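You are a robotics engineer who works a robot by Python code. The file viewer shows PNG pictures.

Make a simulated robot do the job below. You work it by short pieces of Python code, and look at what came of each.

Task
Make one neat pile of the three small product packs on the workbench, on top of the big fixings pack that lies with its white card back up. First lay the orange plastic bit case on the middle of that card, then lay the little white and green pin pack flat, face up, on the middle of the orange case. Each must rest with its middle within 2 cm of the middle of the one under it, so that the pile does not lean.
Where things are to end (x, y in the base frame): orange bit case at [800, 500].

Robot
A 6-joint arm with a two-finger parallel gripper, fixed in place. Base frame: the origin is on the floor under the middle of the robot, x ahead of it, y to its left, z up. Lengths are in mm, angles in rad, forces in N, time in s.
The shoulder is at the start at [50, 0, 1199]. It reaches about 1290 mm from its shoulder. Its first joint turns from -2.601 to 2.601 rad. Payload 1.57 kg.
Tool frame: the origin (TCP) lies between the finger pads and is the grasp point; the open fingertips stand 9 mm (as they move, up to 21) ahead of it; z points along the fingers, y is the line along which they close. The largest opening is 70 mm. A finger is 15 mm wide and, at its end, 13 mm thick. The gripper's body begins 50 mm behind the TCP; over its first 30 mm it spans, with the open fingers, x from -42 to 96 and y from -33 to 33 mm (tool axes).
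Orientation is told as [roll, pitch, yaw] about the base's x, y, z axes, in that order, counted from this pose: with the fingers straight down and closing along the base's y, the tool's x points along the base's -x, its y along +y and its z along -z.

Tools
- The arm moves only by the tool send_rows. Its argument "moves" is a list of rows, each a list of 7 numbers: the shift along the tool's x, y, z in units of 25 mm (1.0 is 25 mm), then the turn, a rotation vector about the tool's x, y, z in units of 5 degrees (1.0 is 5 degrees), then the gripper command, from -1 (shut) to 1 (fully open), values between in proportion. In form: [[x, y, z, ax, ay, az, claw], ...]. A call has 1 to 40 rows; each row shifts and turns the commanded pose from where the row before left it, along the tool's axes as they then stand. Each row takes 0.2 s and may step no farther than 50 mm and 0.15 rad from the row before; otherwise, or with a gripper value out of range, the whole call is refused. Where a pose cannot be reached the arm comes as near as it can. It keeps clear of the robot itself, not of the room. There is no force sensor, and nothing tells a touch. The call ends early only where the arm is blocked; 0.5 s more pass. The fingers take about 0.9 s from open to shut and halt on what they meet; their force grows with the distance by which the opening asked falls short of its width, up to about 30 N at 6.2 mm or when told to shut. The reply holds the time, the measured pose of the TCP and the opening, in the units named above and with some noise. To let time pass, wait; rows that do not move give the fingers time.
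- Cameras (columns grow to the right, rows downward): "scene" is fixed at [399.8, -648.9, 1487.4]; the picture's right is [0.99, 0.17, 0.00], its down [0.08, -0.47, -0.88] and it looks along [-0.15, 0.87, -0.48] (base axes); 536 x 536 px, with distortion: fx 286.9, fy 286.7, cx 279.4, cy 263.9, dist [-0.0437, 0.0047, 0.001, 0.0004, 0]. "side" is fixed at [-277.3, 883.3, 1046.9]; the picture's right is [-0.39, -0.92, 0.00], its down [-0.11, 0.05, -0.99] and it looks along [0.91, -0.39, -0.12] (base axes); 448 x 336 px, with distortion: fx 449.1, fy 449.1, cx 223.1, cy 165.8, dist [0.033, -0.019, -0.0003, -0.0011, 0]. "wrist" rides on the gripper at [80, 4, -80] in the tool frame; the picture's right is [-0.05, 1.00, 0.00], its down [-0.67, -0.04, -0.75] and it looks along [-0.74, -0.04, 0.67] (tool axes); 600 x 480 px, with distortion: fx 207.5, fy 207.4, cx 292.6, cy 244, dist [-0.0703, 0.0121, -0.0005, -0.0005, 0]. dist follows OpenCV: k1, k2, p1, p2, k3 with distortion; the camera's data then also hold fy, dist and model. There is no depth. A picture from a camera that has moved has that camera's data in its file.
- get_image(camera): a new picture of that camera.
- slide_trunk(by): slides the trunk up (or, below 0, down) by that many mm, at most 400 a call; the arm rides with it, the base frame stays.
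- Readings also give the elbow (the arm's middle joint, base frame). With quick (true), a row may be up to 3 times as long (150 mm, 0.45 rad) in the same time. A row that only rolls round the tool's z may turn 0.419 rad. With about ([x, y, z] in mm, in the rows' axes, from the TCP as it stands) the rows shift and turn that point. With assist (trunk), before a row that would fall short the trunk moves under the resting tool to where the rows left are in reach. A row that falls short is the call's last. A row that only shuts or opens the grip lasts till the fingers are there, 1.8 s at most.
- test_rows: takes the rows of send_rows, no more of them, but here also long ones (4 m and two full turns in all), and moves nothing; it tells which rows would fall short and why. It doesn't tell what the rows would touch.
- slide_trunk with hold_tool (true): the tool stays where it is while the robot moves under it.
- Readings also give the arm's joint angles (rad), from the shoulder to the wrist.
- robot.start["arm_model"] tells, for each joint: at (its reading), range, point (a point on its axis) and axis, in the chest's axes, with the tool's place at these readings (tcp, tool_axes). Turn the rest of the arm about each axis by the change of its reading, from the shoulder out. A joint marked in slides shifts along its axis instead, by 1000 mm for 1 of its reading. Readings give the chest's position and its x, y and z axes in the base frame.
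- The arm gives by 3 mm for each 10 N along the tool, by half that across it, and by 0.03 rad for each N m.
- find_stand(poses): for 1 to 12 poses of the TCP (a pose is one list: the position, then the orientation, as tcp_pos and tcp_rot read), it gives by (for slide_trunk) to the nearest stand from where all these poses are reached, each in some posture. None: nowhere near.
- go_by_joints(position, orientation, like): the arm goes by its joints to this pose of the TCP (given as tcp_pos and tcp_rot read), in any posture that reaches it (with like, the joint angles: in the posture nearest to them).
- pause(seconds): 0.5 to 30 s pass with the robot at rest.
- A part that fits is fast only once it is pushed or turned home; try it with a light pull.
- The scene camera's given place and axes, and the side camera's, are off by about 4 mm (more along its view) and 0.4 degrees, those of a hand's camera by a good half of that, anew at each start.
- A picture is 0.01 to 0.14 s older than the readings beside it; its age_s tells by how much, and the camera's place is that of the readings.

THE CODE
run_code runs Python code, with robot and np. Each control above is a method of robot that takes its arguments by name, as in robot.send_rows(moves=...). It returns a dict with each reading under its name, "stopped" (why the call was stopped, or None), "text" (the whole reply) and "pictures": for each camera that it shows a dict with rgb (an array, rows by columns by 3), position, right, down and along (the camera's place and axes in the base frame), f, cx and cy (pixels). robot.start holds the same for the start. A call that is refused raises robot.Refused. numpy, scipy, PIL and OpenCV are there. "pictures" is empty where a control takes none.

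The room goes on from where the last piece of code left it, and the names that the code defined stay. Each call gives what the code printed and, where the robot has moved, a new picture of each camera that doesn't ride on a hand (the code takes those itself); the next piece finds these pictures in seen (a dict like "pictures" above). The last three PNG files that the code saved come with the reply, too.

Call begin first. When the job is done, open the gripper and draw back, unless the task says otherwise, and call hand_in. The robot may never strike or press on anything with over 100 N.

Request:
begin()

```text
The code runs in /workdir/runs/start0.
clock: 0.0
tcp_pos: [125.7, 575.4, 1013.1]
tcp_rot: [0.0, 0.0, -0.001]
gripper_width: 69.7
joint angles: [-1.44, 0.0, 0.051, 0.051, 0.0, -1.571, 1.44]
elbow: [111.3, 472.8, 1199.9]
trunk travel left (down, up): [-694.0, 276.0]
chest position: [-0.1, -0.5, 1198.8]
chest axes: [[1.0, 0.0004, 0.0001], [-0.0004, 1.0, -0.0001], [-0.0001, 0.0001, 1.0]]
at 0 s; pictures: scene, side
```

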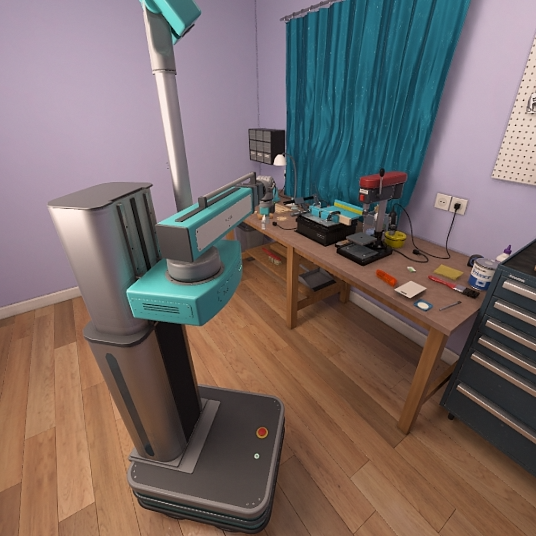

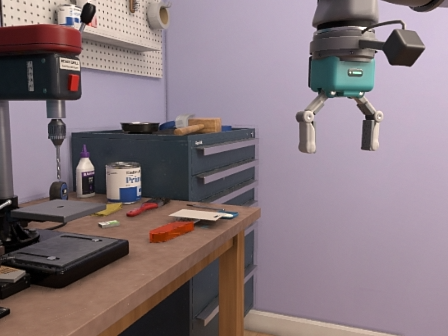

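```python
import numpy as np, cv2
from PIL import Image
s=robot.start
for k,v in s.items():
    if k!='pictures': print(k,v)
for k,p in s['pictures'].items():
    print(k,{a:b for a,b in p.items() if a!='rgb'})
def crop(p,box,sc,name):
    im=Image.fromarray(p['rgb']).crop(box); im=im.resize((im.width*sc,im.height*sc),Image.BICUBIC); im.save(name)
crop(s['pictures']['scene'],(330,200,520,350),6,'a.png')
crop(s['pictures']['side'],(40,150,280,290),5,'b.png')
w=robot.get_image(camera='wrist')
p=w['pictures']['wrist'];print({a:b for a,b in p.items() if a!='rgb'})
Image.fromarray(p['rgb']).save('c.png')
```

```text
stopped None
text clock: 0.0
tcp_pos: [125.7, 575.4, 1013.1]
tcp_rot: [0.0, 0.0, -0.001]
gripper_width: 69.7
joint angles: [-1.44, 0.0, 0.051, 0.051, 0.0, -1.571, 1.44]
elbow: [111.3, 472.8, 1199.9]
trunk travel left (down, up): [-694.0, 276.0]
chest position: [-0.1, -0.5, 1198.8]
chest axes: [[1.0, 0.0004, 0.0001], [-0.0004, 1.0, -0.0001], [-0.0001, 0.0001, 1.0]]
clock 0.0
tcp_pos [125.7, 575.4, 1013.1]
tcp_rot [0.0, 0.0, -0.001]
gripper_width 69.7
joint angles [-1.44, 0.0, 0.051, 0.051, 0.0, -1.571, 1.44]
elbow [111.3, 472.8, 1199.9]
trunk travel left (down, up) [-694.0, 276.0]
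chest position [-0.1, -0.5, 1198.8]
chest axes [[1.0, 0.0004, 0.0001], [-0.0004, 1.0, -0.0001], [-0.0001, 0.0001, 1.0]]
arm_model {'at': [-1.44025, 0.0, 0.04992, 0.04992, -0.00052, -1.57062, 1.4399], 'range': [[-2.56563, 2.56563], [0.0, 0.0], [0.0, 0.31416], [0.0, 0.31416], [-2.86234, 2.86234], [-2.00713, 2.00713], [-3.00197, 3.00197]], 'point': [[50.1, -0.1, -109.8], [50.1, -0.1, 0.2], [103.4, 406.3, 0.2], [112.5, 475.5, 0.2], [112.5, 475.5, 0.2], [125.5, 574.7, 0.2], [125.5, 574.7, -64.8]], 'axis': [[-0.0001, 0.0001, -1.0], [0.0, 0.0, 0.0], [0.1301, 0.9915, 0.0001], [0.1301, 0.9915, 0.0001], [0.1301, 0.9915, 0.0001], [0.9915, -0.1301, 0.0004], [0.0004, 0.0001, -1.0]], 'slides': [False, False, True, True, False, False, False], 'tcp': [125.6, 574.7, -185.9], 'tool_axes': [[-1.0, -0.0004, -0.0004], [-0.0003, 1.0, 0.0001], [0.0004, 0.0001, -1.0]]}
scene {'position': array([ 399.8, -648.9, 1487.4]), 'right': array([0.9859, 0.1672, 0.    ]), 'down': array([ 0.0798, -0.4704, -0.8788]), 'along': array([-0.1469,  0.8665, -0.4771]), 'f': 286.9, 'cx': 279.4, 'cy': 263.9, 'fy': 286.7, 'dist': array([-0.0437,  0.0047,  0.001 ,  0.0004,  0.    ]), 'model': 'radial', 'age_s': 0.111}
wrist {'position': array([  46.1,  579.1, 1093.2]), 'right': array([5.100e-02, 9.987e-01, 6.000e-04]), 'down': array([ 0.6658, -0.0344,  0.7453]), 'along': array([ 0.7443, -0.0376, -0.6668]), 'f': 207.5, 'cx': 292.6, 'cy': 244.0, 'fy': 207.4, 'dist': array([-0.0703,  0.0121, -0.0005, -0.0005,  0.    ]), 'model': 'radial', 'age_s': 0.101}
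side {'position': array([-277.3,  883.3, 1046.9]), 'right': array([-0.3886, -0.9214,  0.    ]), 'down': array([-0.112 ,  0.0472, -0.9926]), 'along': array([ 0.9146, -0.3858, -0.1215]), 'f': 449.1, 'cx': 223.1, 'cy': 165.8, 'fy': 449.1, 'dist': array([ 0.033 , -0.019 , -0.0003, -0.0011,  0.    ]), 'model': 'radial', 'age_s': 0.111}
{'position': array([  46.1,  579.1, 1093.2]), 'right': array([5.100e-02, 9.987e-01, 6.000e-04]), 'down': array([ 0.6658, -0.0344,  0.7453]), 'along': array([ 0.7443, -0.0376, -0.6668]), 'f': 207.5, 'cx': 292.6, 'cy': 244.0, 'fy': 207.4, 'dist': array([-0.0703,  0.0121, -0.0005, -0.0005,  0.    ]), 'model': 'radial', 'age_s': 0.101}
at 0 s; pictures: a.png, b.png, c.png
```

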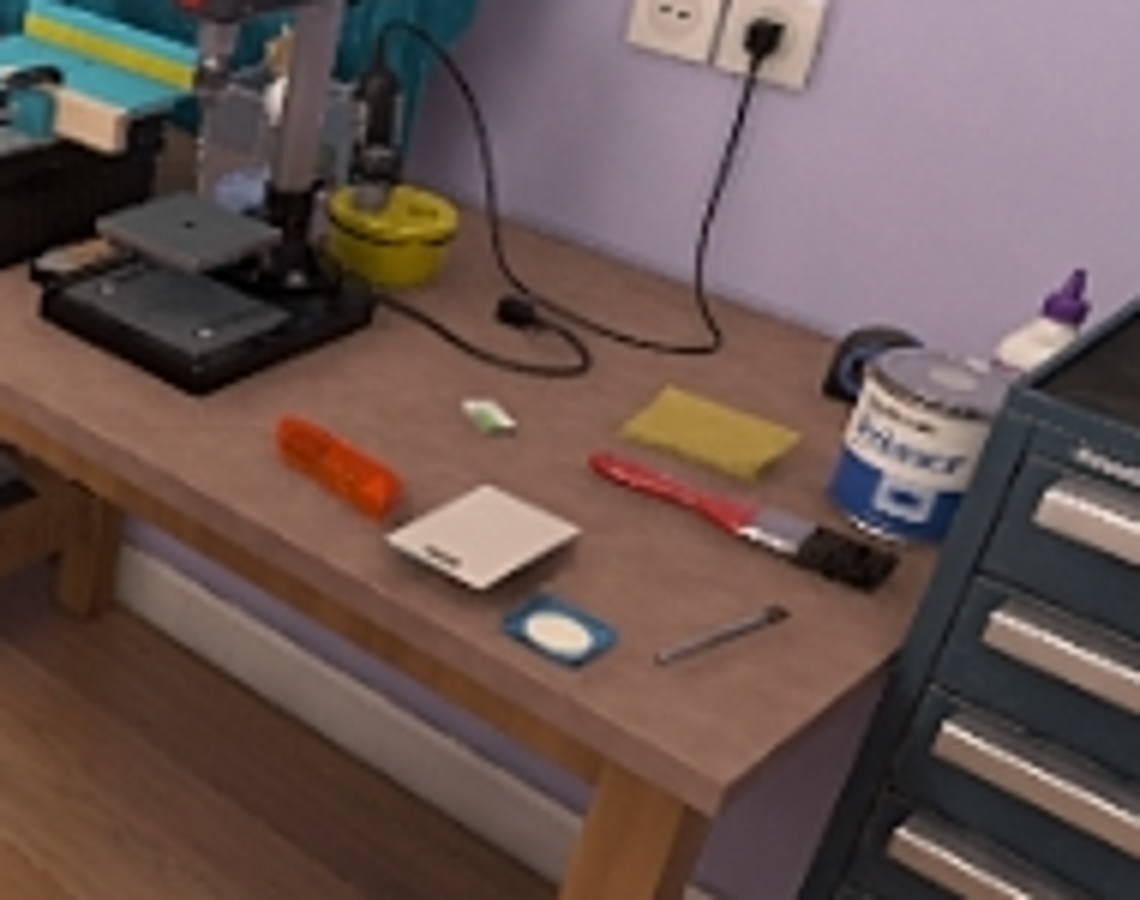

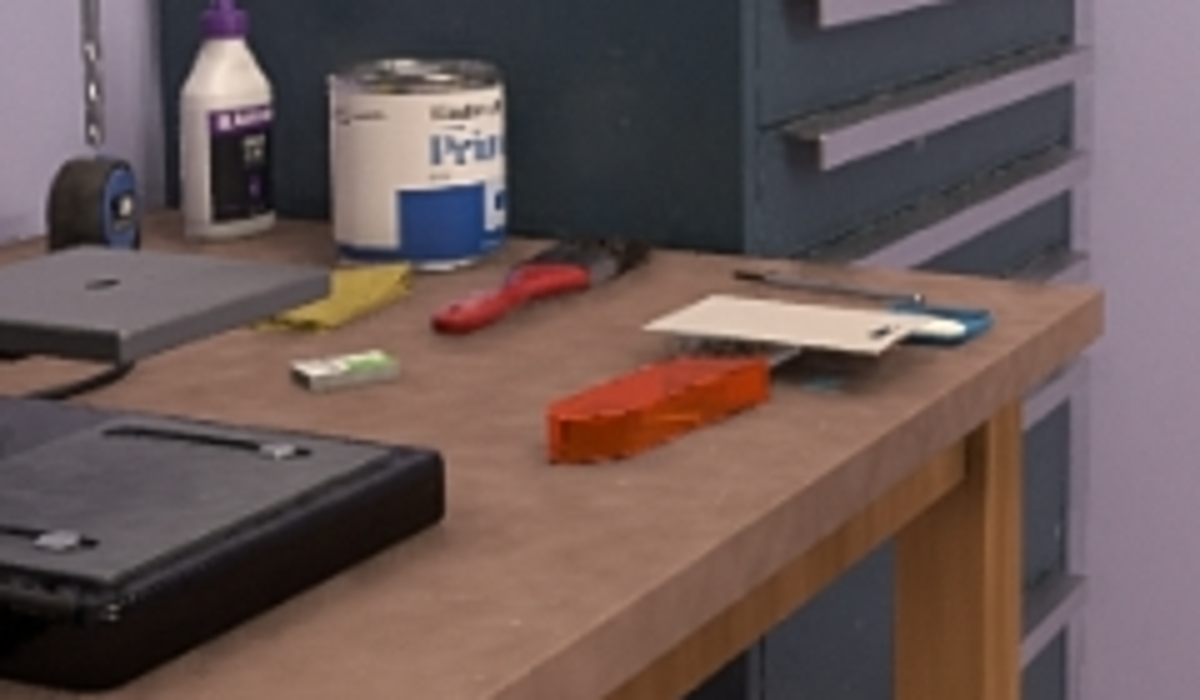

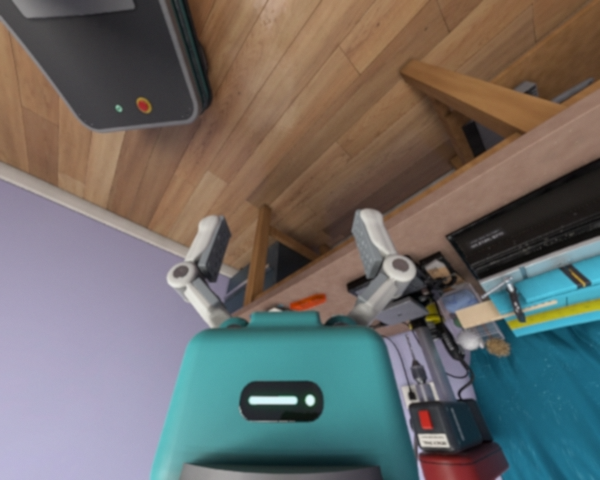

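```python
from scipy.spatial.transform import Rotation as Rot
def ray(p,uv):
    K=np.array([[p['f'],0,p['cx']],[0,p['fy'],p['cy']],[0,0,1.]])
    n=cv2.undistortPointsIter(np.array([[uv]],float),K,np.array(p['dist'],float),None,None,(3,100,1e-9))[0,0]
    d=n[0]*np.array(p['right'])+n[1]*np.array(p['down'])+np.array(p['along'])
    return np.array(p['position'],float),d/np.linalg.norm(d)
def proj(p,X):
    X=np.atleast_2d(np.array(X,float))-p['position']
    R=np.array([p['right'],p['down'],p['along']])
    K=np.array([[p['f'],0,p['cx']],[0,p['fy'],p['cy']],[0,0,1.]])
    return cv2.projectPoints(X@R.T,np.zeros(3),np.zeros(3),K,np.array(p['dist'],float))[0][:,0]
def tri(obs):
    A=np.zeros((3,3));b=np.zeros(3)
    for p,uv in obs:
        o,d=ray(p,uv);M=np.eye(3)-np.outer(d,d);A+=M;b+=M@o
    X=np.linalg.solve(A,b)
    return X,[np.round(proj(p,X)[0]-uv,1) for p,uv in obs]
def onz(p,uv,z):
    o,d=ray(p,uv);return o+d*(z-o[2])/d[2]
S=s['pictures']['scene'];D=s['pictures']['side']
a=lambda x,y:(330+(x+.5)/6-.5,200+(y+.5)/6-.5)
b=lambda x,y:(40+(x+.5)/5-.5,150+(y+.5)/5-.5)
np.set_printoptions(precision=2,suppress=True)
for n,u,v in [('corner',a(722,785),b(1103,290)),('c1',a(386,540),b(880,354)),('c2',a(487,485),b(643,328)),('c3',a(581,532),b(713,295)),('c4',a(480,590),b(930,317)),('pin',a(488,412),b(345,362)),('orange',a(340,455),b(660,385)),('can',a(945,378),b(420,72))]:
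    print(n,*tri([(S,u),(D,v)]))
```

```text
corner [899.08 265.74 757.84] [array([ 0.1, -0.2]), array([0.1, 0.2])]
c1 [724.62 481.35 780.74] [array([-0.1,  0.2]), array([-0.2, -0.5])]
c2 [817.5  574.56 781.78] [array([-0.1,  0.1]), array([-0.1, -0.3])]
c3 [873.94 518.46 781.64] [array([ 0.1, -0.1]), array([0.1, 0.1])]
c4 [781.59 429.06 780.7 ] [array([ 0.1, -0.2]), array([0.2, 0.2])]
pin [852.53 718.87 770.38] [array([-0.1,  0.2]), array([-0.1, -0.4])]
orange [708.3  598.56 782.29] [array([-0.2,  0.5]), array([-0.5, -1. ])]
can [1146.46  624.28  880.5 ] [array([-0.1,  0.2]), array([-0.1, -0.3])]
at 0 s; pictures: none, as the robot has not moved
```

```python
print('chuck',tri([(S,(366,212)),(D,(57,130))]))
print('head front',tri([(S,(362,180)),(D,(75,32))]))
print('base corner', onz(S,a(200,395),758), onz(S,a(40,320),758), onz(S,a(375,320),758))
print('table edge', onz(S,a(0,385),758), onz(S,a(722,785),758),onz(S,a(890,650),758))
R0=np.diag([-1.,1,-1])
def Rof(rpy): return Rot.from_euler('xyz',rpy).as_matrix()@R0
def rpyof(R): return Rot.from_matrix(R@R0).as_euler('xyz')
st={'last':w,'grip':1.0}
def upd(r):
    st['last']=r;return r
def pose():
    r=st['last'];return np.array(r['tcp_pos'],float),Rof(r['tcp_rot'])
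def rows_to(P,R,P0,Ra,g,step=30,astep=0.1):
    P=np.array(P,float)
    rv=Rot.from_matrix(Ra.T@R).as_rotvec()
    n=int(max(1,np.ceil(np.linalg.norm(P-P0)/step),np.ceil(np.linalg.norm(rv)/astep)))
    rows=[];Rc=Ra.copy()
    for i in range(n):
        d=Rc.T@((P-P0)/n)
        rows.append([*map(float,d/25),*map(float,np.degrees(rv/n)/5),float(g)])
        Rc=Rc@Rot.from_rotvec(rv/n).as_matrix()
    return rows
def show(r):
    print({k:r.get(k) for k in ['stopped','tcp_pos','tcp_rot','gripper_width','joint angles','chest position']})
def move(P,rpy,g=None,step=30,astep=0.1,test=False,**kw):
    if g is None:g=st['grip']
    P0,Ra=pose()
    rows=rows_to(P,Rof(rpy),P0,Ra,g,step,astep)
    if test:
        print(robot.test_rows(moves=rows)['text']);return
    st['grip']=g
    for i in range(0,len(rows),40):
        r=upd(robot.send_rows(moves=rows[i:i+40],**kw))
        if r['stopped']:break
    show(r);return r
def wrist(name=None,sc=2):
    r=robot.get_image(camera='wrist');p=r['pictures']['wrist']
    if name: Image.fromarray(p['rgb']).resize((600*sc,480*sc),Image.BICUBIC).save(name)
    return p
print(w.keys()); print(w['text'])
st['last']=s
move([560,380,1013],[0,0,0.7],test=True)
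print(robot.find_stand(poses=[[800,500,800,0,0,0.7],[708,598,770,0,0,0.7],[852,719,765,0,0,0.7]])['text'])
```

```text
chuck (array([ 604.57,  842.1 , 1013.69]), [array([-0.1,  0.4]), array([-0.4, -1.2])])
head front (array([ 559.89,  807.44, 1183.7 ]), [array([0. , 0.6]), array([-0.4, -1.6])])
base corner [614.03 733.43 758.  ] [475.   861.02 758.  ] [794.43 916.35 758.  ]
table edge [439.13 722.38 758.  ] [898.37 264.64 758.  ] [1066.94  432.74  758.  ]
dict_keys(['stopped', 'text', 'taken', 'pictures'])
taken
every row is in reach
by: None
at 0 s; pictures: scene, side
```

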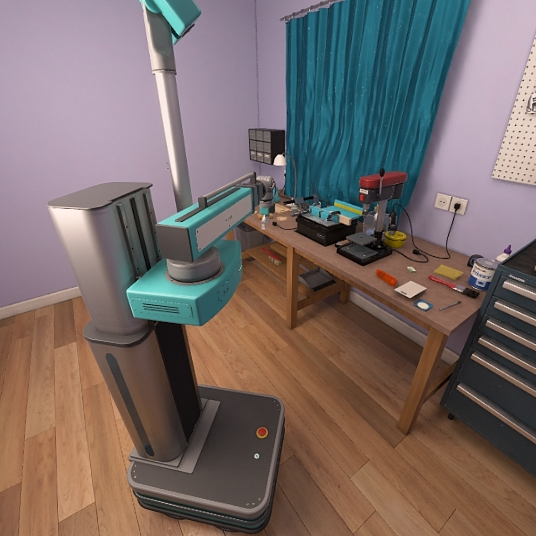

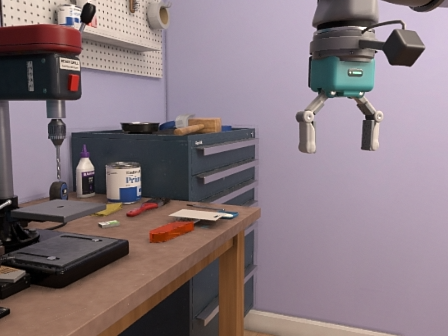

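```python
for P in [[800,500,800],[708,598,770],[852,719,765]]:
    print(P,robot.find_stand(poses=[P+[0,0,0.7]])['text'])
for dz in [-20,-40,-80,-200,30,80]:
    print(dz);move([125.7,575.4,1013+dz],[0,0,0],test=True,step=10)
```

```text
[800, 500, 800] by: None
[708, 598, 770] by: None
[852, 719, 765] by: None
-20
would fall short: row 1, 2, 3 (row 1: the arm can't take that pose from this posture; short by 7.0 mm and 0.0 rad; no clear posture reaches the last pose from here; with assist the robot looks for a place from which the rows are in reach)
-40
would fall short: row 1, 2, 3, 4, 5 (row 1: the arm can't take that pose from this posture; short by 8.0 mm and 0.0 rad; no clear posture reaches the last pose from here; with assist the robot looks for a place from which the rows are in reach)
-80
would fall short: row 1, 2, 3, 4, 5, 6, 7, 8, 9 (row 1: the arm can't take that pose from this posture; short by 9.0 mm and 0.0 rad; no clear posture reaches the last pose from here; with assist the robot looks for a place from which the rows are in reach)
-200
would fall short: row 1, 2, 3, 4, 5, 6, 7, 8, 9, 10, 11, 12, 13, 14, 15, 16, 17, 18, 19, 20, 21 (row 1: the arm can't take that pose from this posture; short by 9.0 mm and 0.0 rad; the last pose is in reach with the trunk moved by -200.0 mm; with assist the robot looks for a place from which the rows are in reach)
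30
would fall short: row 1, 2, 3 (row 1: the arm can't take that pose from this posture; short by 10.0 mm and 0.0 rad; no clear posture reaches the last pose from here; with assist the robot looks for a place from which the rows are in reach)
80
would fall short: row 1, 2, 3, 4, 5, 6, 7, 8 (row 1: the arm can't take that pose from this posture; short by 10.0 mm and 0.0 rad; no clear posture reaches the last pose from here; with assist the robot looks for a place from which the rows are in reach)
at 0 s; pictures: scene, side
```

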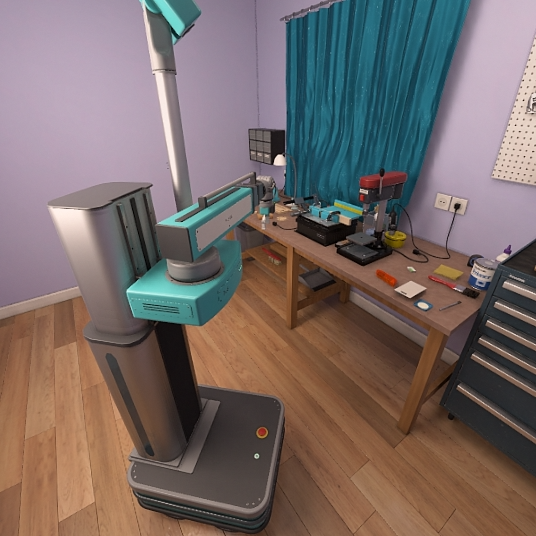

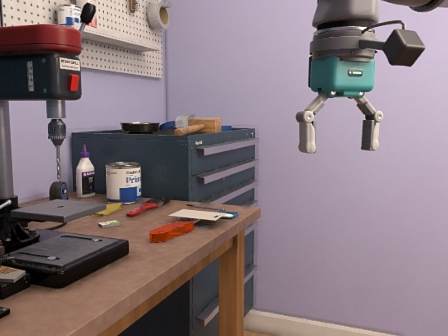

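```python
z=pose()[0][2]
move([560,380,z],[0,0,0.7])
move([730,530,z],[0,0,0.75])
W1=wrist('a.png')
```

```text
{'stopped': None, 'tcp_pos': [558.9, 379.5, 1012.7], 'tcp_rot': [-0.002, -0.002, 0.7], 'gripper_width': 69.7, 'joint angles': [-0.642, 0.0, 0.077, 0.077, -0.002, -1.569, -0.058], 'chest position': [0.1, -0.7, 1198.8]}
{'stopped': None, 'tcp_pos': [731.4, 531.2, 1012.6], 'tcp_rot': [0.001, 0.006, 0.747], 'gripper_width': 69.7, 'joint angles': [-0.661, 0.0, 0.192, 0.192, 0.002, -1.576, -0.084], 'chest position': [-0.1, -0.7, 1198.8]}
at 6 s; pictures: scene, side, a.png
```

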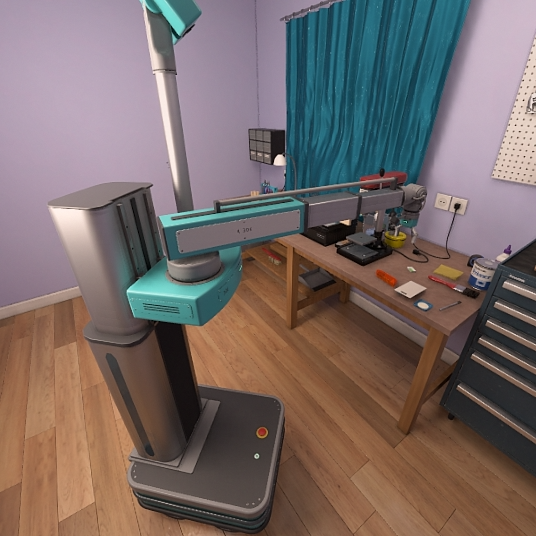

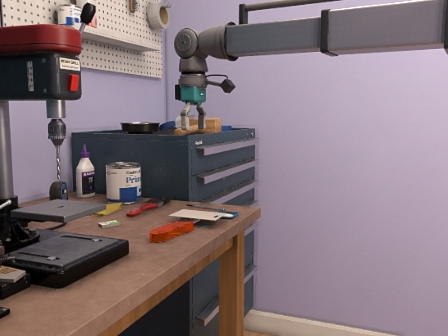

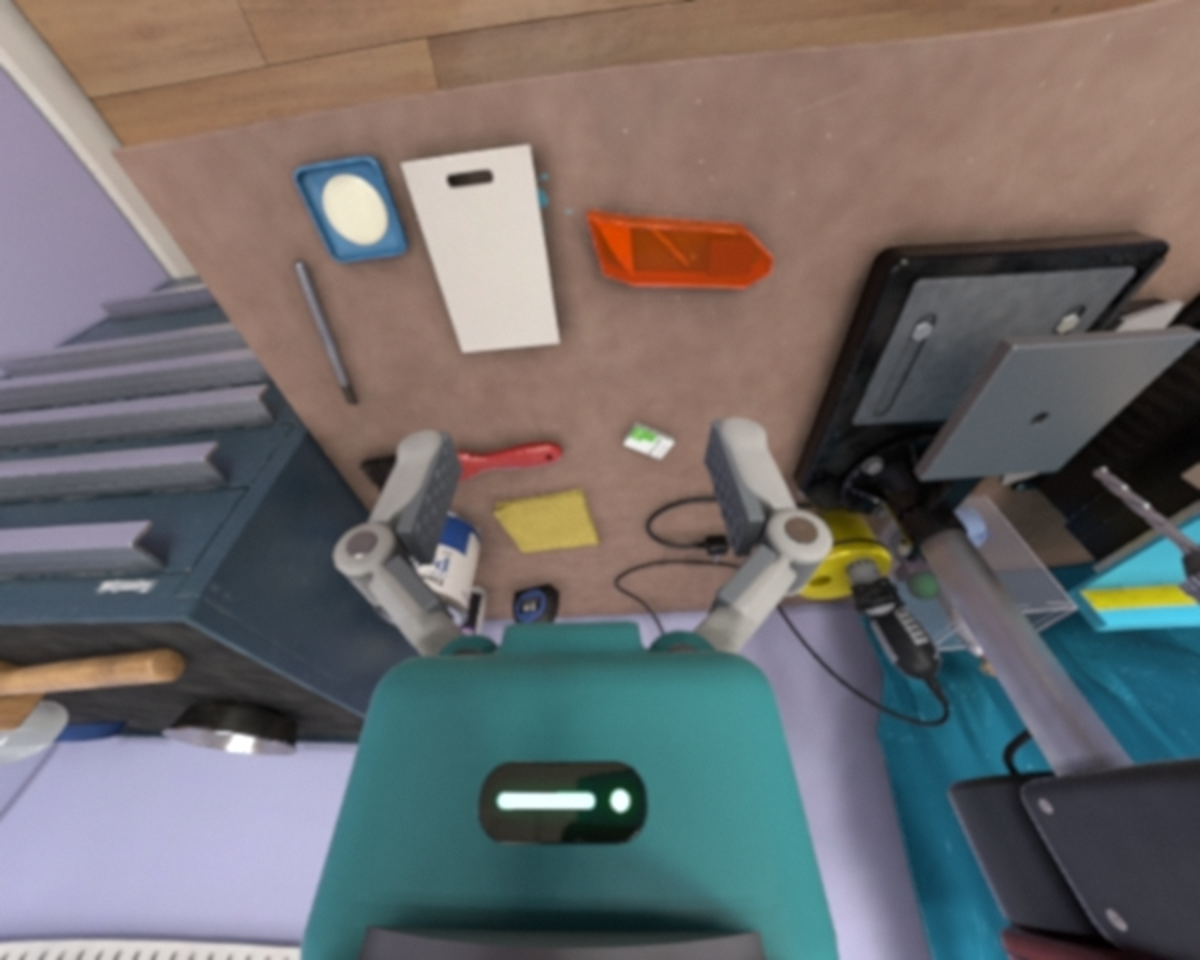

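```python
def trunk(by,**kw):
    r=upd(robot.slide_trunk(by=float(by),**kw));show(r);return r
def ortho(p,c,z,half=100,res=0.2,name=None,grid=20):
    n=int(2*half/res)
    xs=c[0]-half+(np.arange(n)+.5)*res; ys=c[1]+half-(np.arange(n)+.5)*res
    X,Y=np.meshgrid(xs,ys)
    Pw=np.stack([X,Y,np.full_like(X,z)],-1)-p['position']
    Q=Pw@np.array([p['right'],p['down'],p['along']]).T
    x=Q[...,0]/Q[...,2];y=Q[...,1]/Q[...,2];k1,k2,p1,p2,k3=p['dist'];r2=x*x+y*y
    f=1+k1*r2+k2*r2**2+k3*r2**3
    u=p['f']*(x*f+2*p1*x*y+p2*(r2+2*x*x))+p['cx'];v=p['fy']*(y*f+p1*(r2+2*y*y)+2*p2*x*y)+p['cy']
    im=cv2.remap(np.ascontiguousarray(p['rgb']),u.astype('f4'),v.astype('f4'),cv2.INTER_CUBIC)
    raw=im.copy()
    if grid:
        ov=im.copy()
        for gx in np.arange(np.ceil((c[0]-half)/grid)*grid,c[0]+half,grid):
            i=int((gx-c[0]+half)/res);cv2.line(ov,(i,0),(i,n),(0,255,255),1);cv2.putText(im,str(int(gx)),(i+2,14),0,.45,(255,255,0),1);cv2.putText(ov,str(int(gx)),(i+2,14),0,.45,(255,255,0),1)
        for gy in np.arange(np.ceil((c[1]-half)/grid)*grid,c[1]+half,grid):
            i=int((c[1]+half-gy)/res);cv2.line(ov,(0,i),(n,i),(0,255,255),1);cv2.putText(im,str(int(gy)),(2,i-2),0,.45,(255,255,0),1);cv2.putText(ov,str(int(gy)),(2,i-2),0,.45,(255,255,0),1)
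        im=cv2.addWeighted(im,.65,ov,.35,0)
    if name:Image.fromarray(im).save(name)
    return raw
trunk(-140)
W2=wrist('a.png')
ortho(W2,(710,600),781,name='b.png')
ortho(W2,(800,500),781,name='c.png')
```

```text
{'stopped': None, 'tcp_pos': [732.0, 532.0, 873.4], 'tcp_rot': [0.001, 0.004, 0.747], 'gripper_width': 69.7, 'joint angles': [-0.661, 0.0, 0.192, 0.192, 0.002, -1.574, -0.084], 'chest position': [0.4, -0.5, 1058.6]}
at 8 s; pictures: scene, side, a.png, b.png, c.png
```

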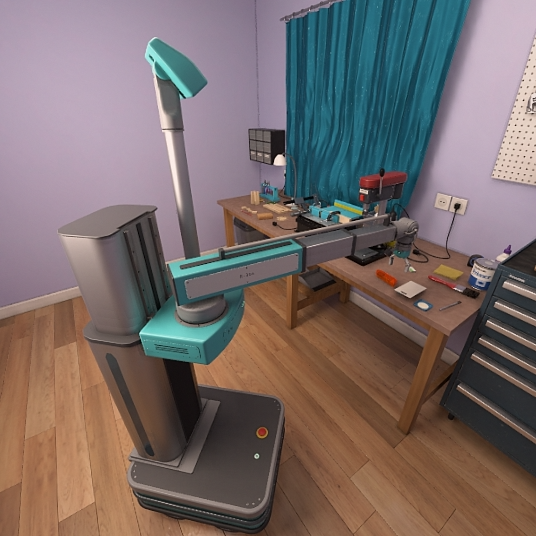

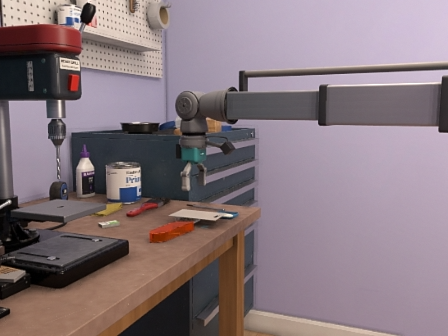

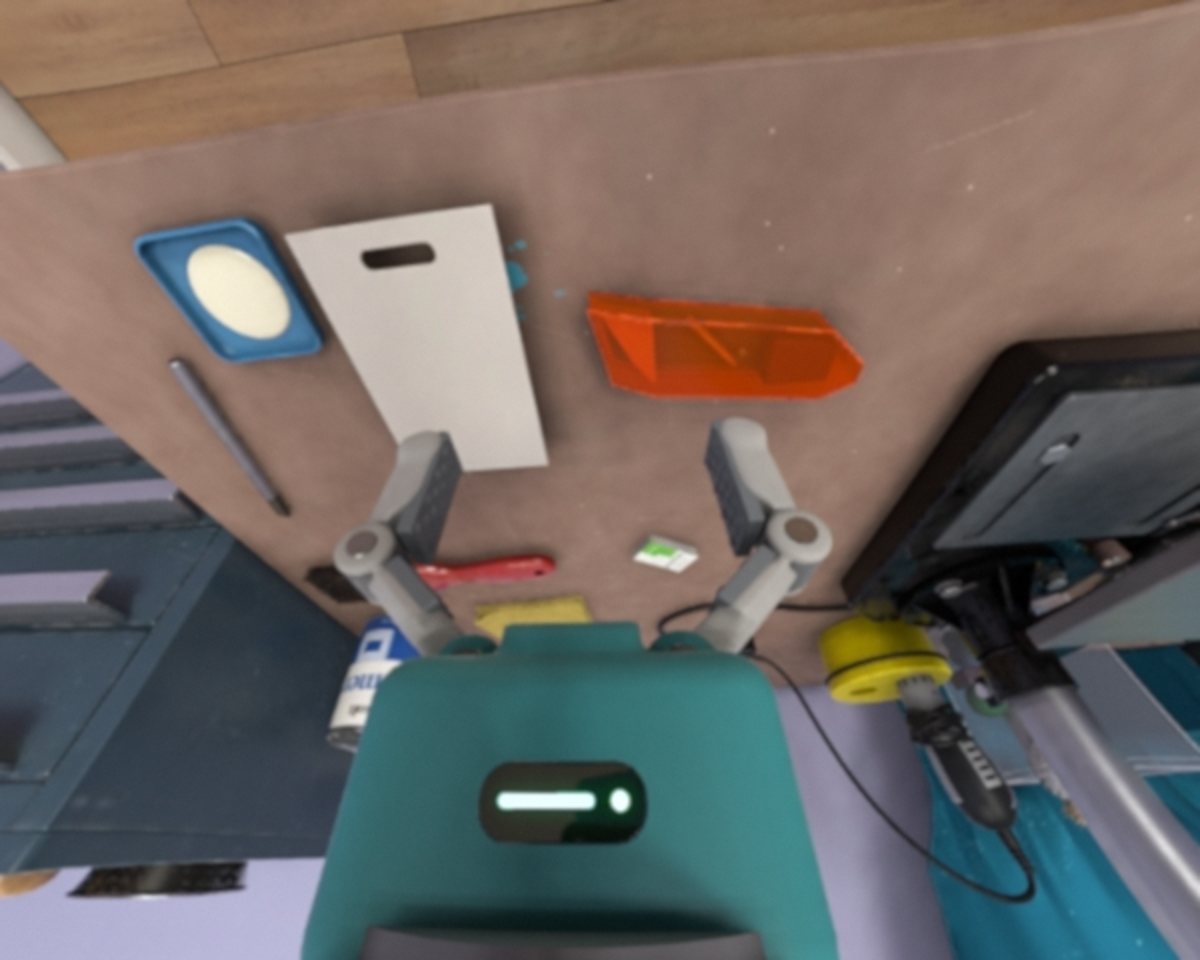

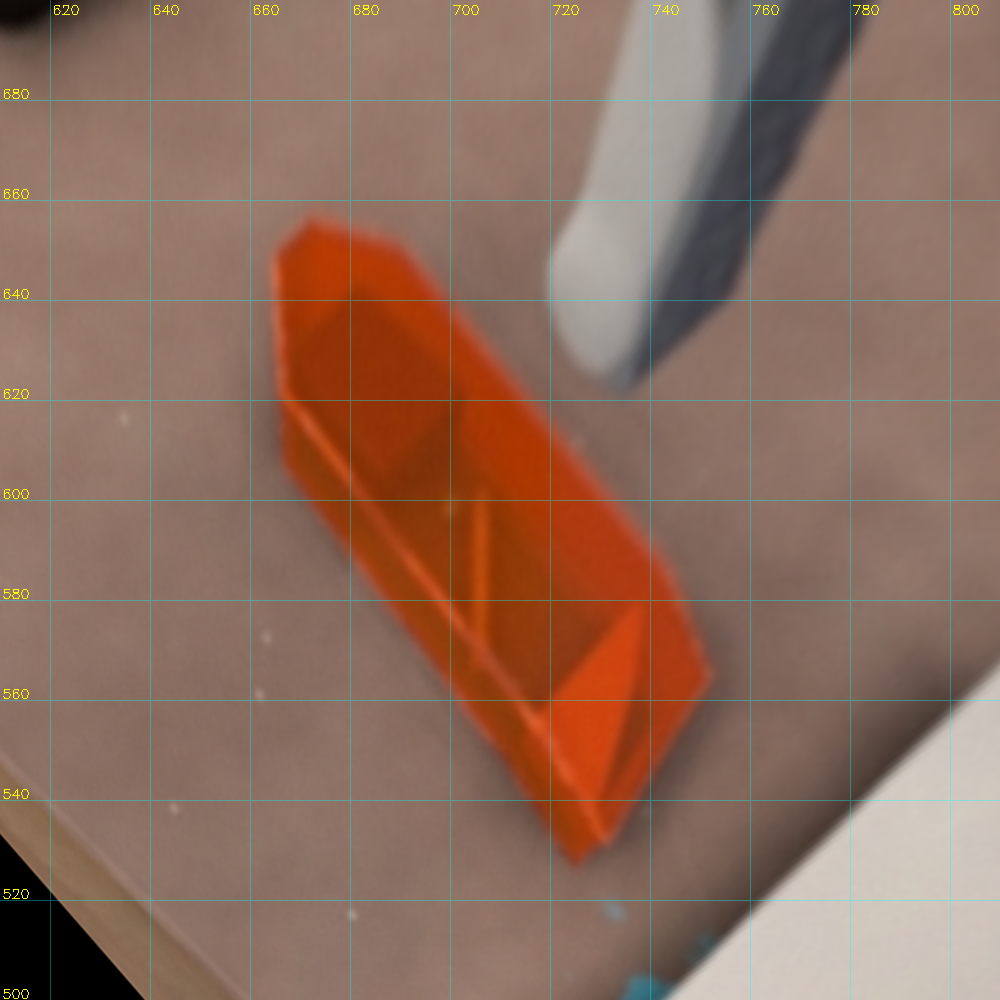

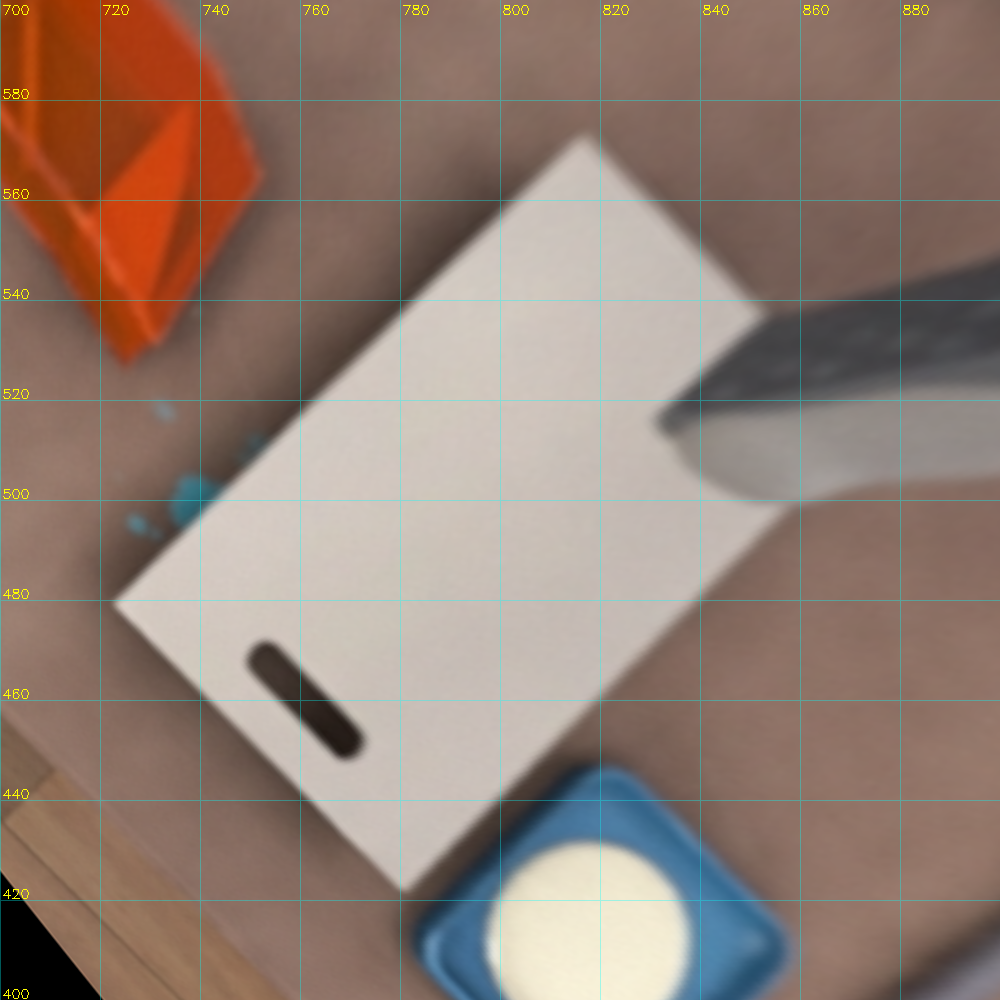

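```python
z=pose()[0][2]
move([708,599,z],[0,0,2.23])
W3=wrist('a.png')
ortho(W3,(710,600),781,name='b.png')
ortho(W3,(800,500),781,name='c.png')
```

```text
{'stopped': None, 'tcp_pos': [708.4, 598.3, 872.9], 'tcp_rot': [-0.001, 0.0, 2.239], 'gripper_width': 69.7, 'joint angles': [-0.738, 0.0, 0.204, 0.204, 0.0, -1.569, -1.501], 'chest position': [0.4, -0.5, 1058.5]}
at 12 s; pictures: scene, side, a.png, b.png, c.png
```

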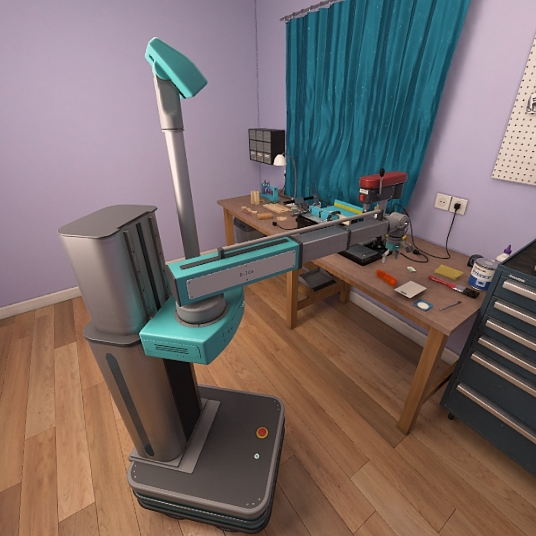

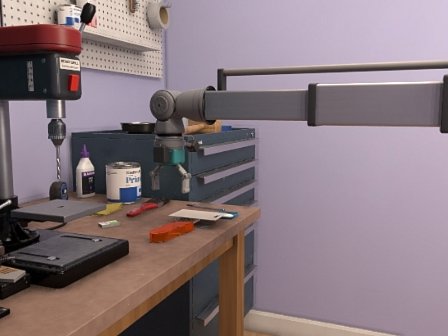

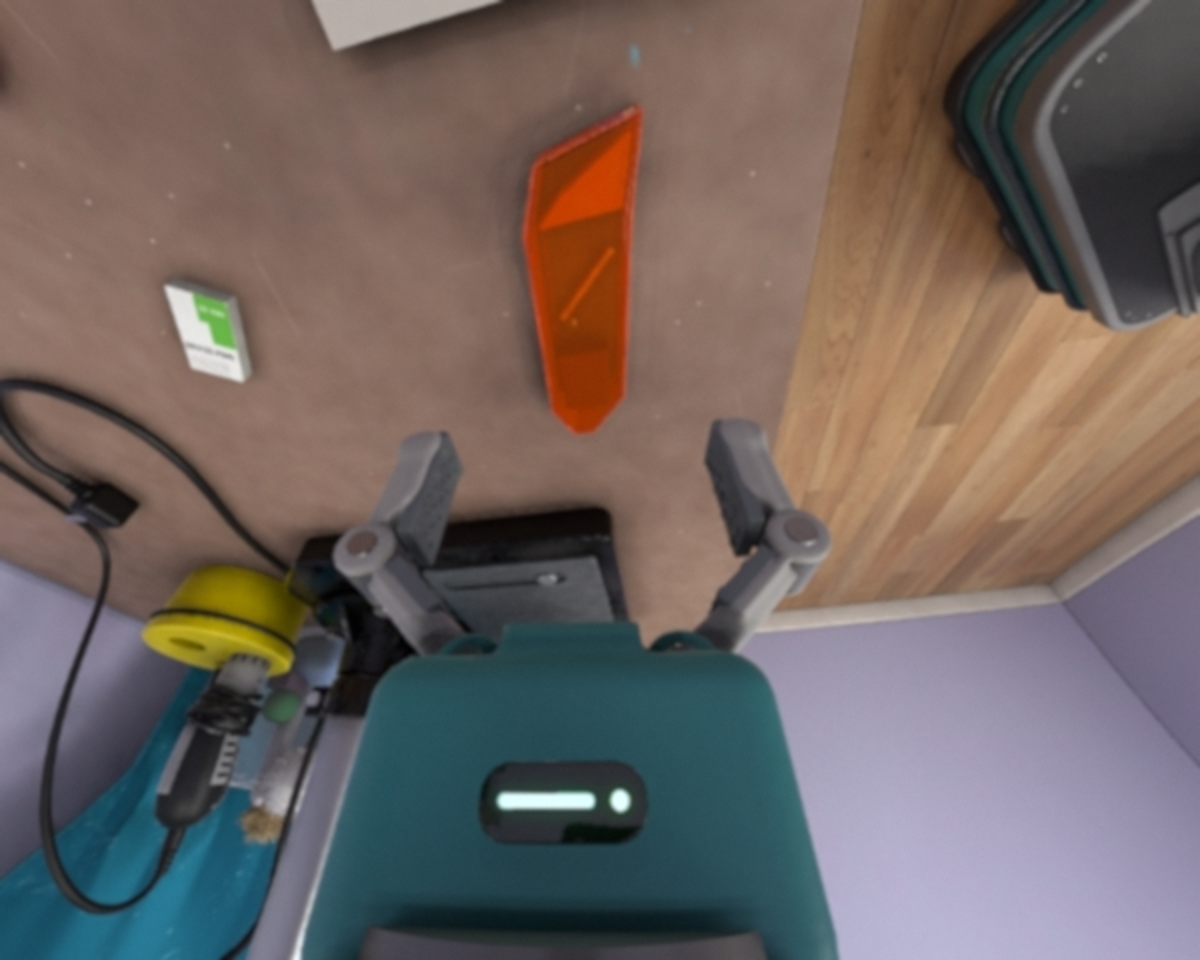

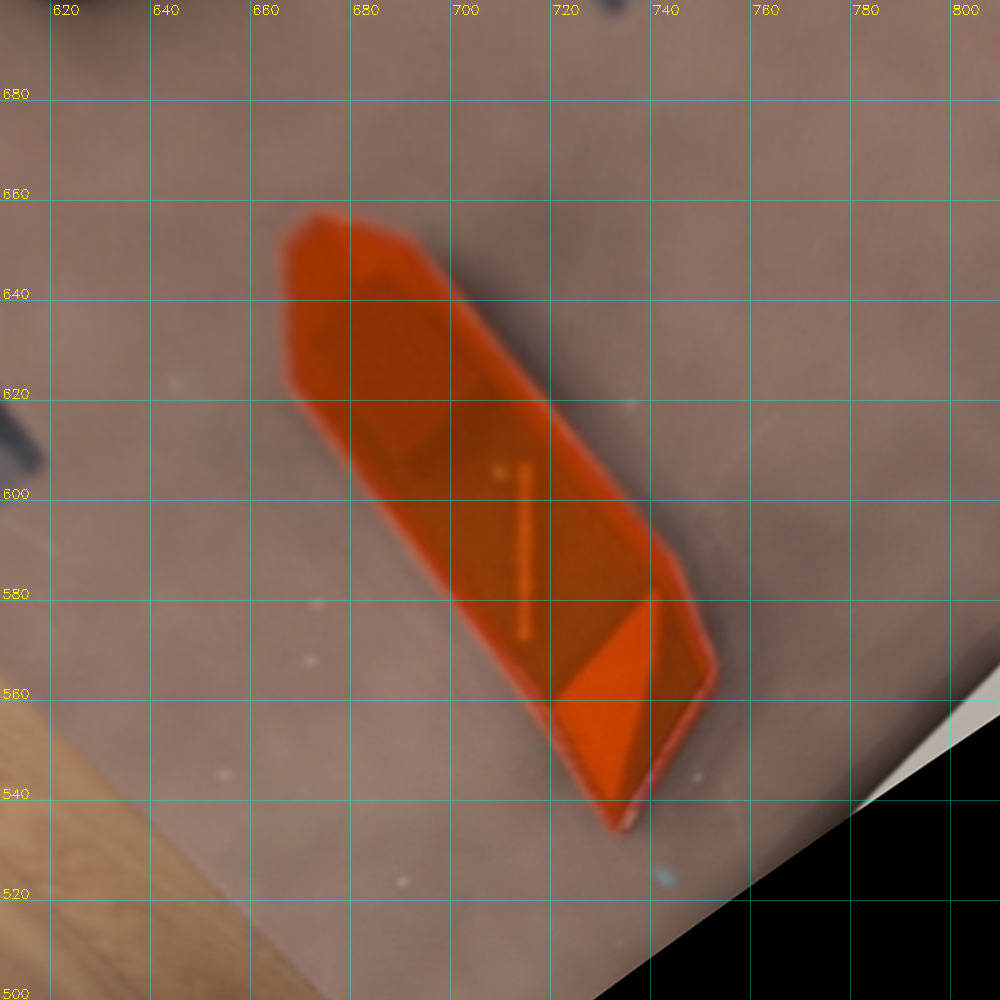

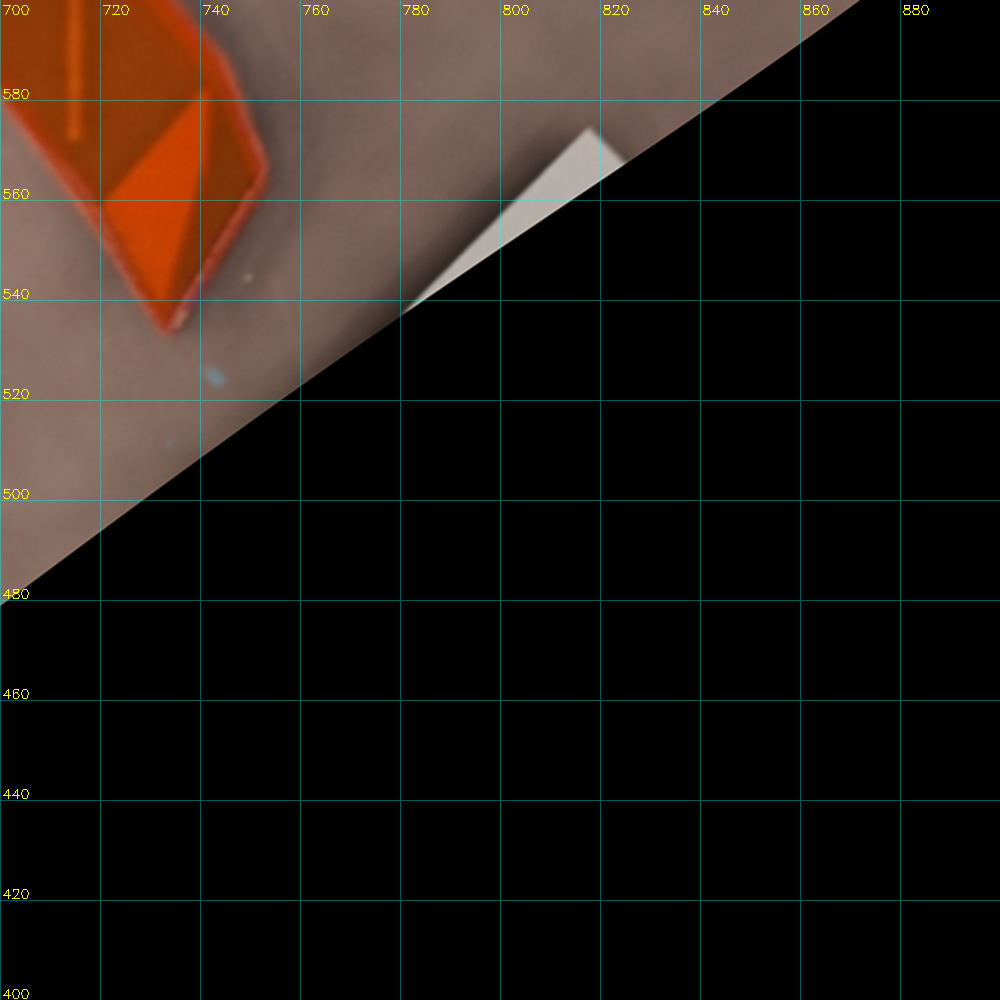

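```python
def grip(wmm,n=1):
    g=float(np.clip(wmm/35-1,-1,1));st['grip']=g
    r=upd(robot.send_rows(moves=[[0,0,0,0,0,0,g]]*n));show(r);return r
G={}
tiles=[]
for wd in [70,55,40,25,0]:
    r=grip(wd,2);p=wrist();G[wd]=(p,pose(),r['gripper_width'])
    im=cv2.resize(p['rgb'][170:290,190:390],None,fx=3,fy=3,interpolation=cv2.INTER_CUBIC)
    P,R=pose()
    for sgn in (-1,1):
        for zz in (0,5,10,15,20,25):
            uv=proj(p,P+R@np.array([7.5,sgn*r['gripper_width']/2,zz]))[0]
            q=(int((uv[0]-190+.5)*3),int((uv[1]-170+.5)*3))
            cv2.circle(im,q,2,(0,255,0) if zz%10==0 else (255,255,0),-1)
    tiles.append(im)
tiles.append(np.zeros_like(tiles[0]))
Image.fromarray(np.vstack([np.hstack(tiles[i:i+2]) for i in (0,2,4)])).save('a.png')
grip(70,2)
```

```text
{'stopped': None, 'tcp_pos': [708.4, 598.1, 872.9], 'tcp_rot': [-0.002, 0.001, 2.237], 'gripper_width': 69.7, 'joint angles': [-0.737, 0.0, 0.204, 0.204, 0.0, -1.569, -1.499], 'chest position': [0.3, -0.5, 1058.5]}
{'stopped': None, 'tcp_pos': [708.0, 598.0, 872.9], 'tcp_rot': [-0.002, 0.001, 2.237], 'gripper_width': 54.9, 'joint angles': [-0.738, 0.0, 0.204, 0.204, 0.0, -1.569, -1.499], 'chest position': [0.3, -0.5, 1058.5]}
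{'stopped': None, 'tcp_pos': [708.1, 598.0, 872.9], 'tcp_rot': [-0.002, 0.001, 2.237], 'gripper_width': 39.7, 'joint angles': [-0.738, 0.0, 0.204, 0.204, 0.0, -1.569, -1.499], 'chest position': [0.3, -0.5, 1058.5]}
{'stopped': None, 'tcp_pos': [708.2, 598.1, 872.9], 'tcp_rot': [0.0, 0.001, 2.237], 'gripper_width': 24.7, 'joint angles': [-0.738, 0.0, 0.204, 0.204, 0.0, -1.569, -1.499], 'chest position': [0.3, -0.5, 1058.5]}
{'stopped': None, 'tcp_pos': [708.3, 598.1, 872.9], 'tcp_rot': [0.0, 0.001, 2.237], 'gripper_width': 0.1, 'joint angles': [-0.738, 0.0, 0.204, 0.204, 0.0, -1.571, -1.499], 'chest position': [0.3, -0.5, 1058.5]}
{'stopped': None, 'tcp_pos': [708.0, 598.2, 872.9], 'tcp_rot': [0.0, 0.001, 2.237], 'gripper_width': 70.2, 'joint angles': [-0.738, 0.0, 0.204, 0.204, 0.0, -1.571, -1.499], 'chest position': [0.3, -0.5, 1058.5]}
at 18 s; pictures: scene, side, a.png
```

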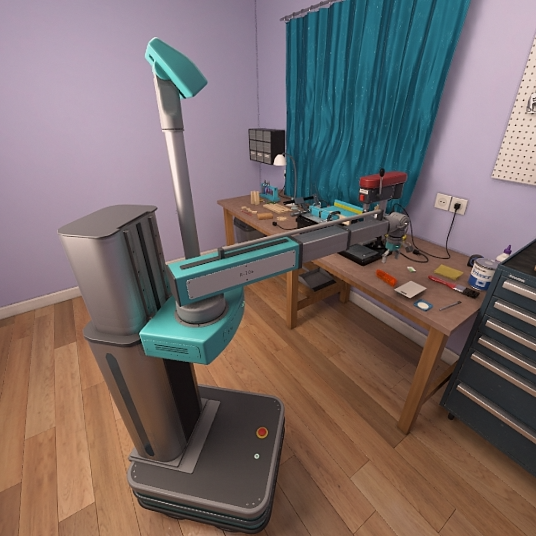

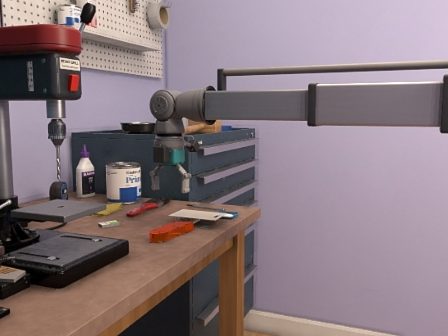

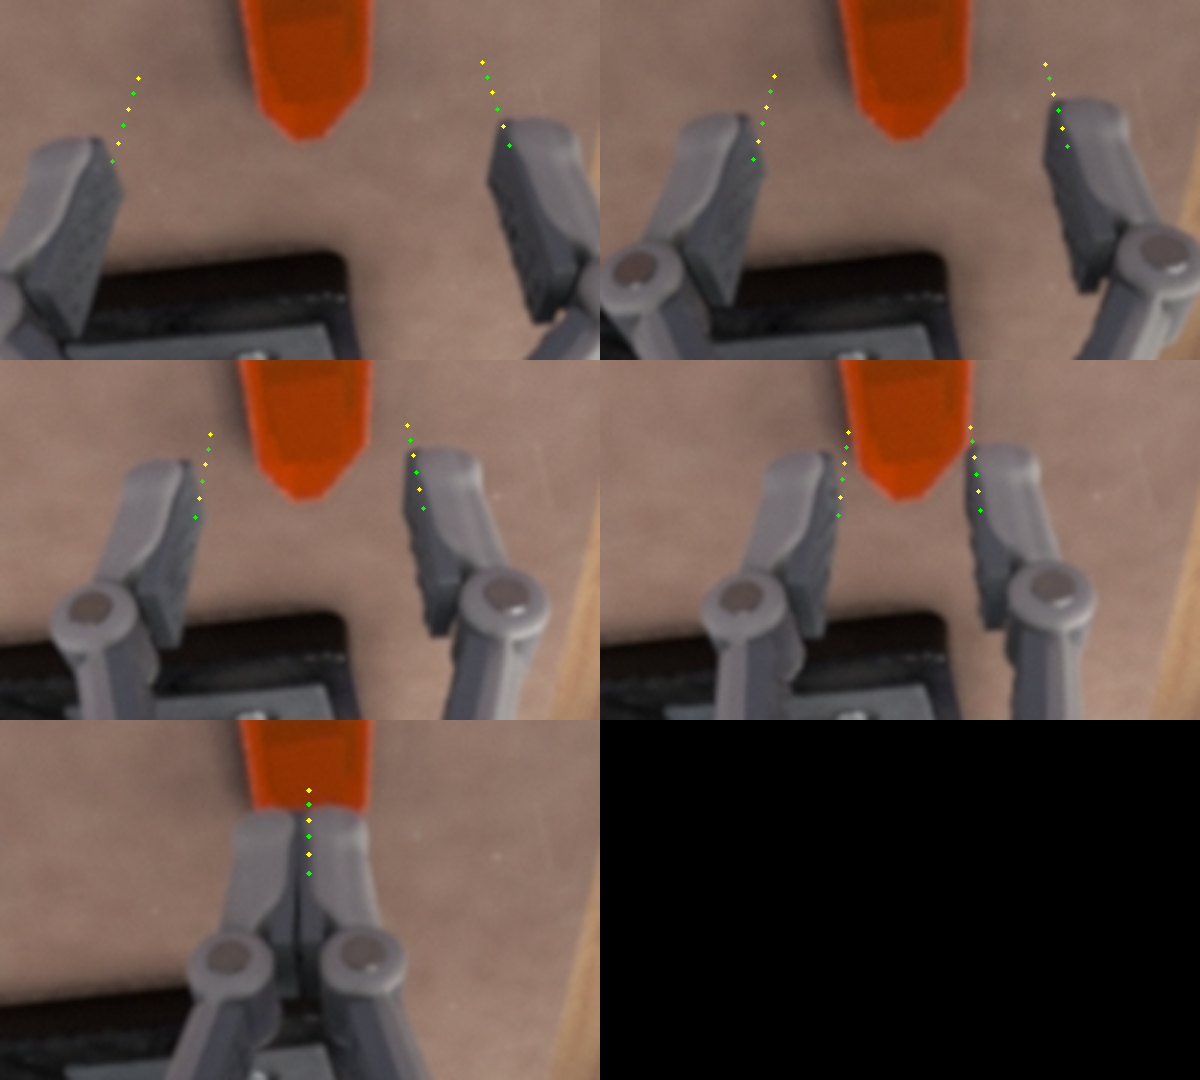

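```python
def toz(z):
    return trunk(z-pose()[0][2])
def side(name,box=(90,170,260,260),sc=7):
    p=robot.get_image(camera='side')['pictures']['side'];crop(p,box,sc,name);return p
toz(810)
W4=wrist('a.png')
ortho(W4,(710,600),781,name='b.png')
side('c.png');
```

```text
{'stopped': None, 'tcp_pos': [706.6, 597.6, 809.8], 'tcp_rot': [0.0, 0.001, 2.237], 'gripper_width': 70.2, 'joint angles': [-0.738, 0.0, 0.204, 0.204, 0.0, -1.571, -1.499], 'chest position': [0.1, 0.2, 994.7]}
at 19 s; pictures: scene, side, a.png, b.png, c.png
```

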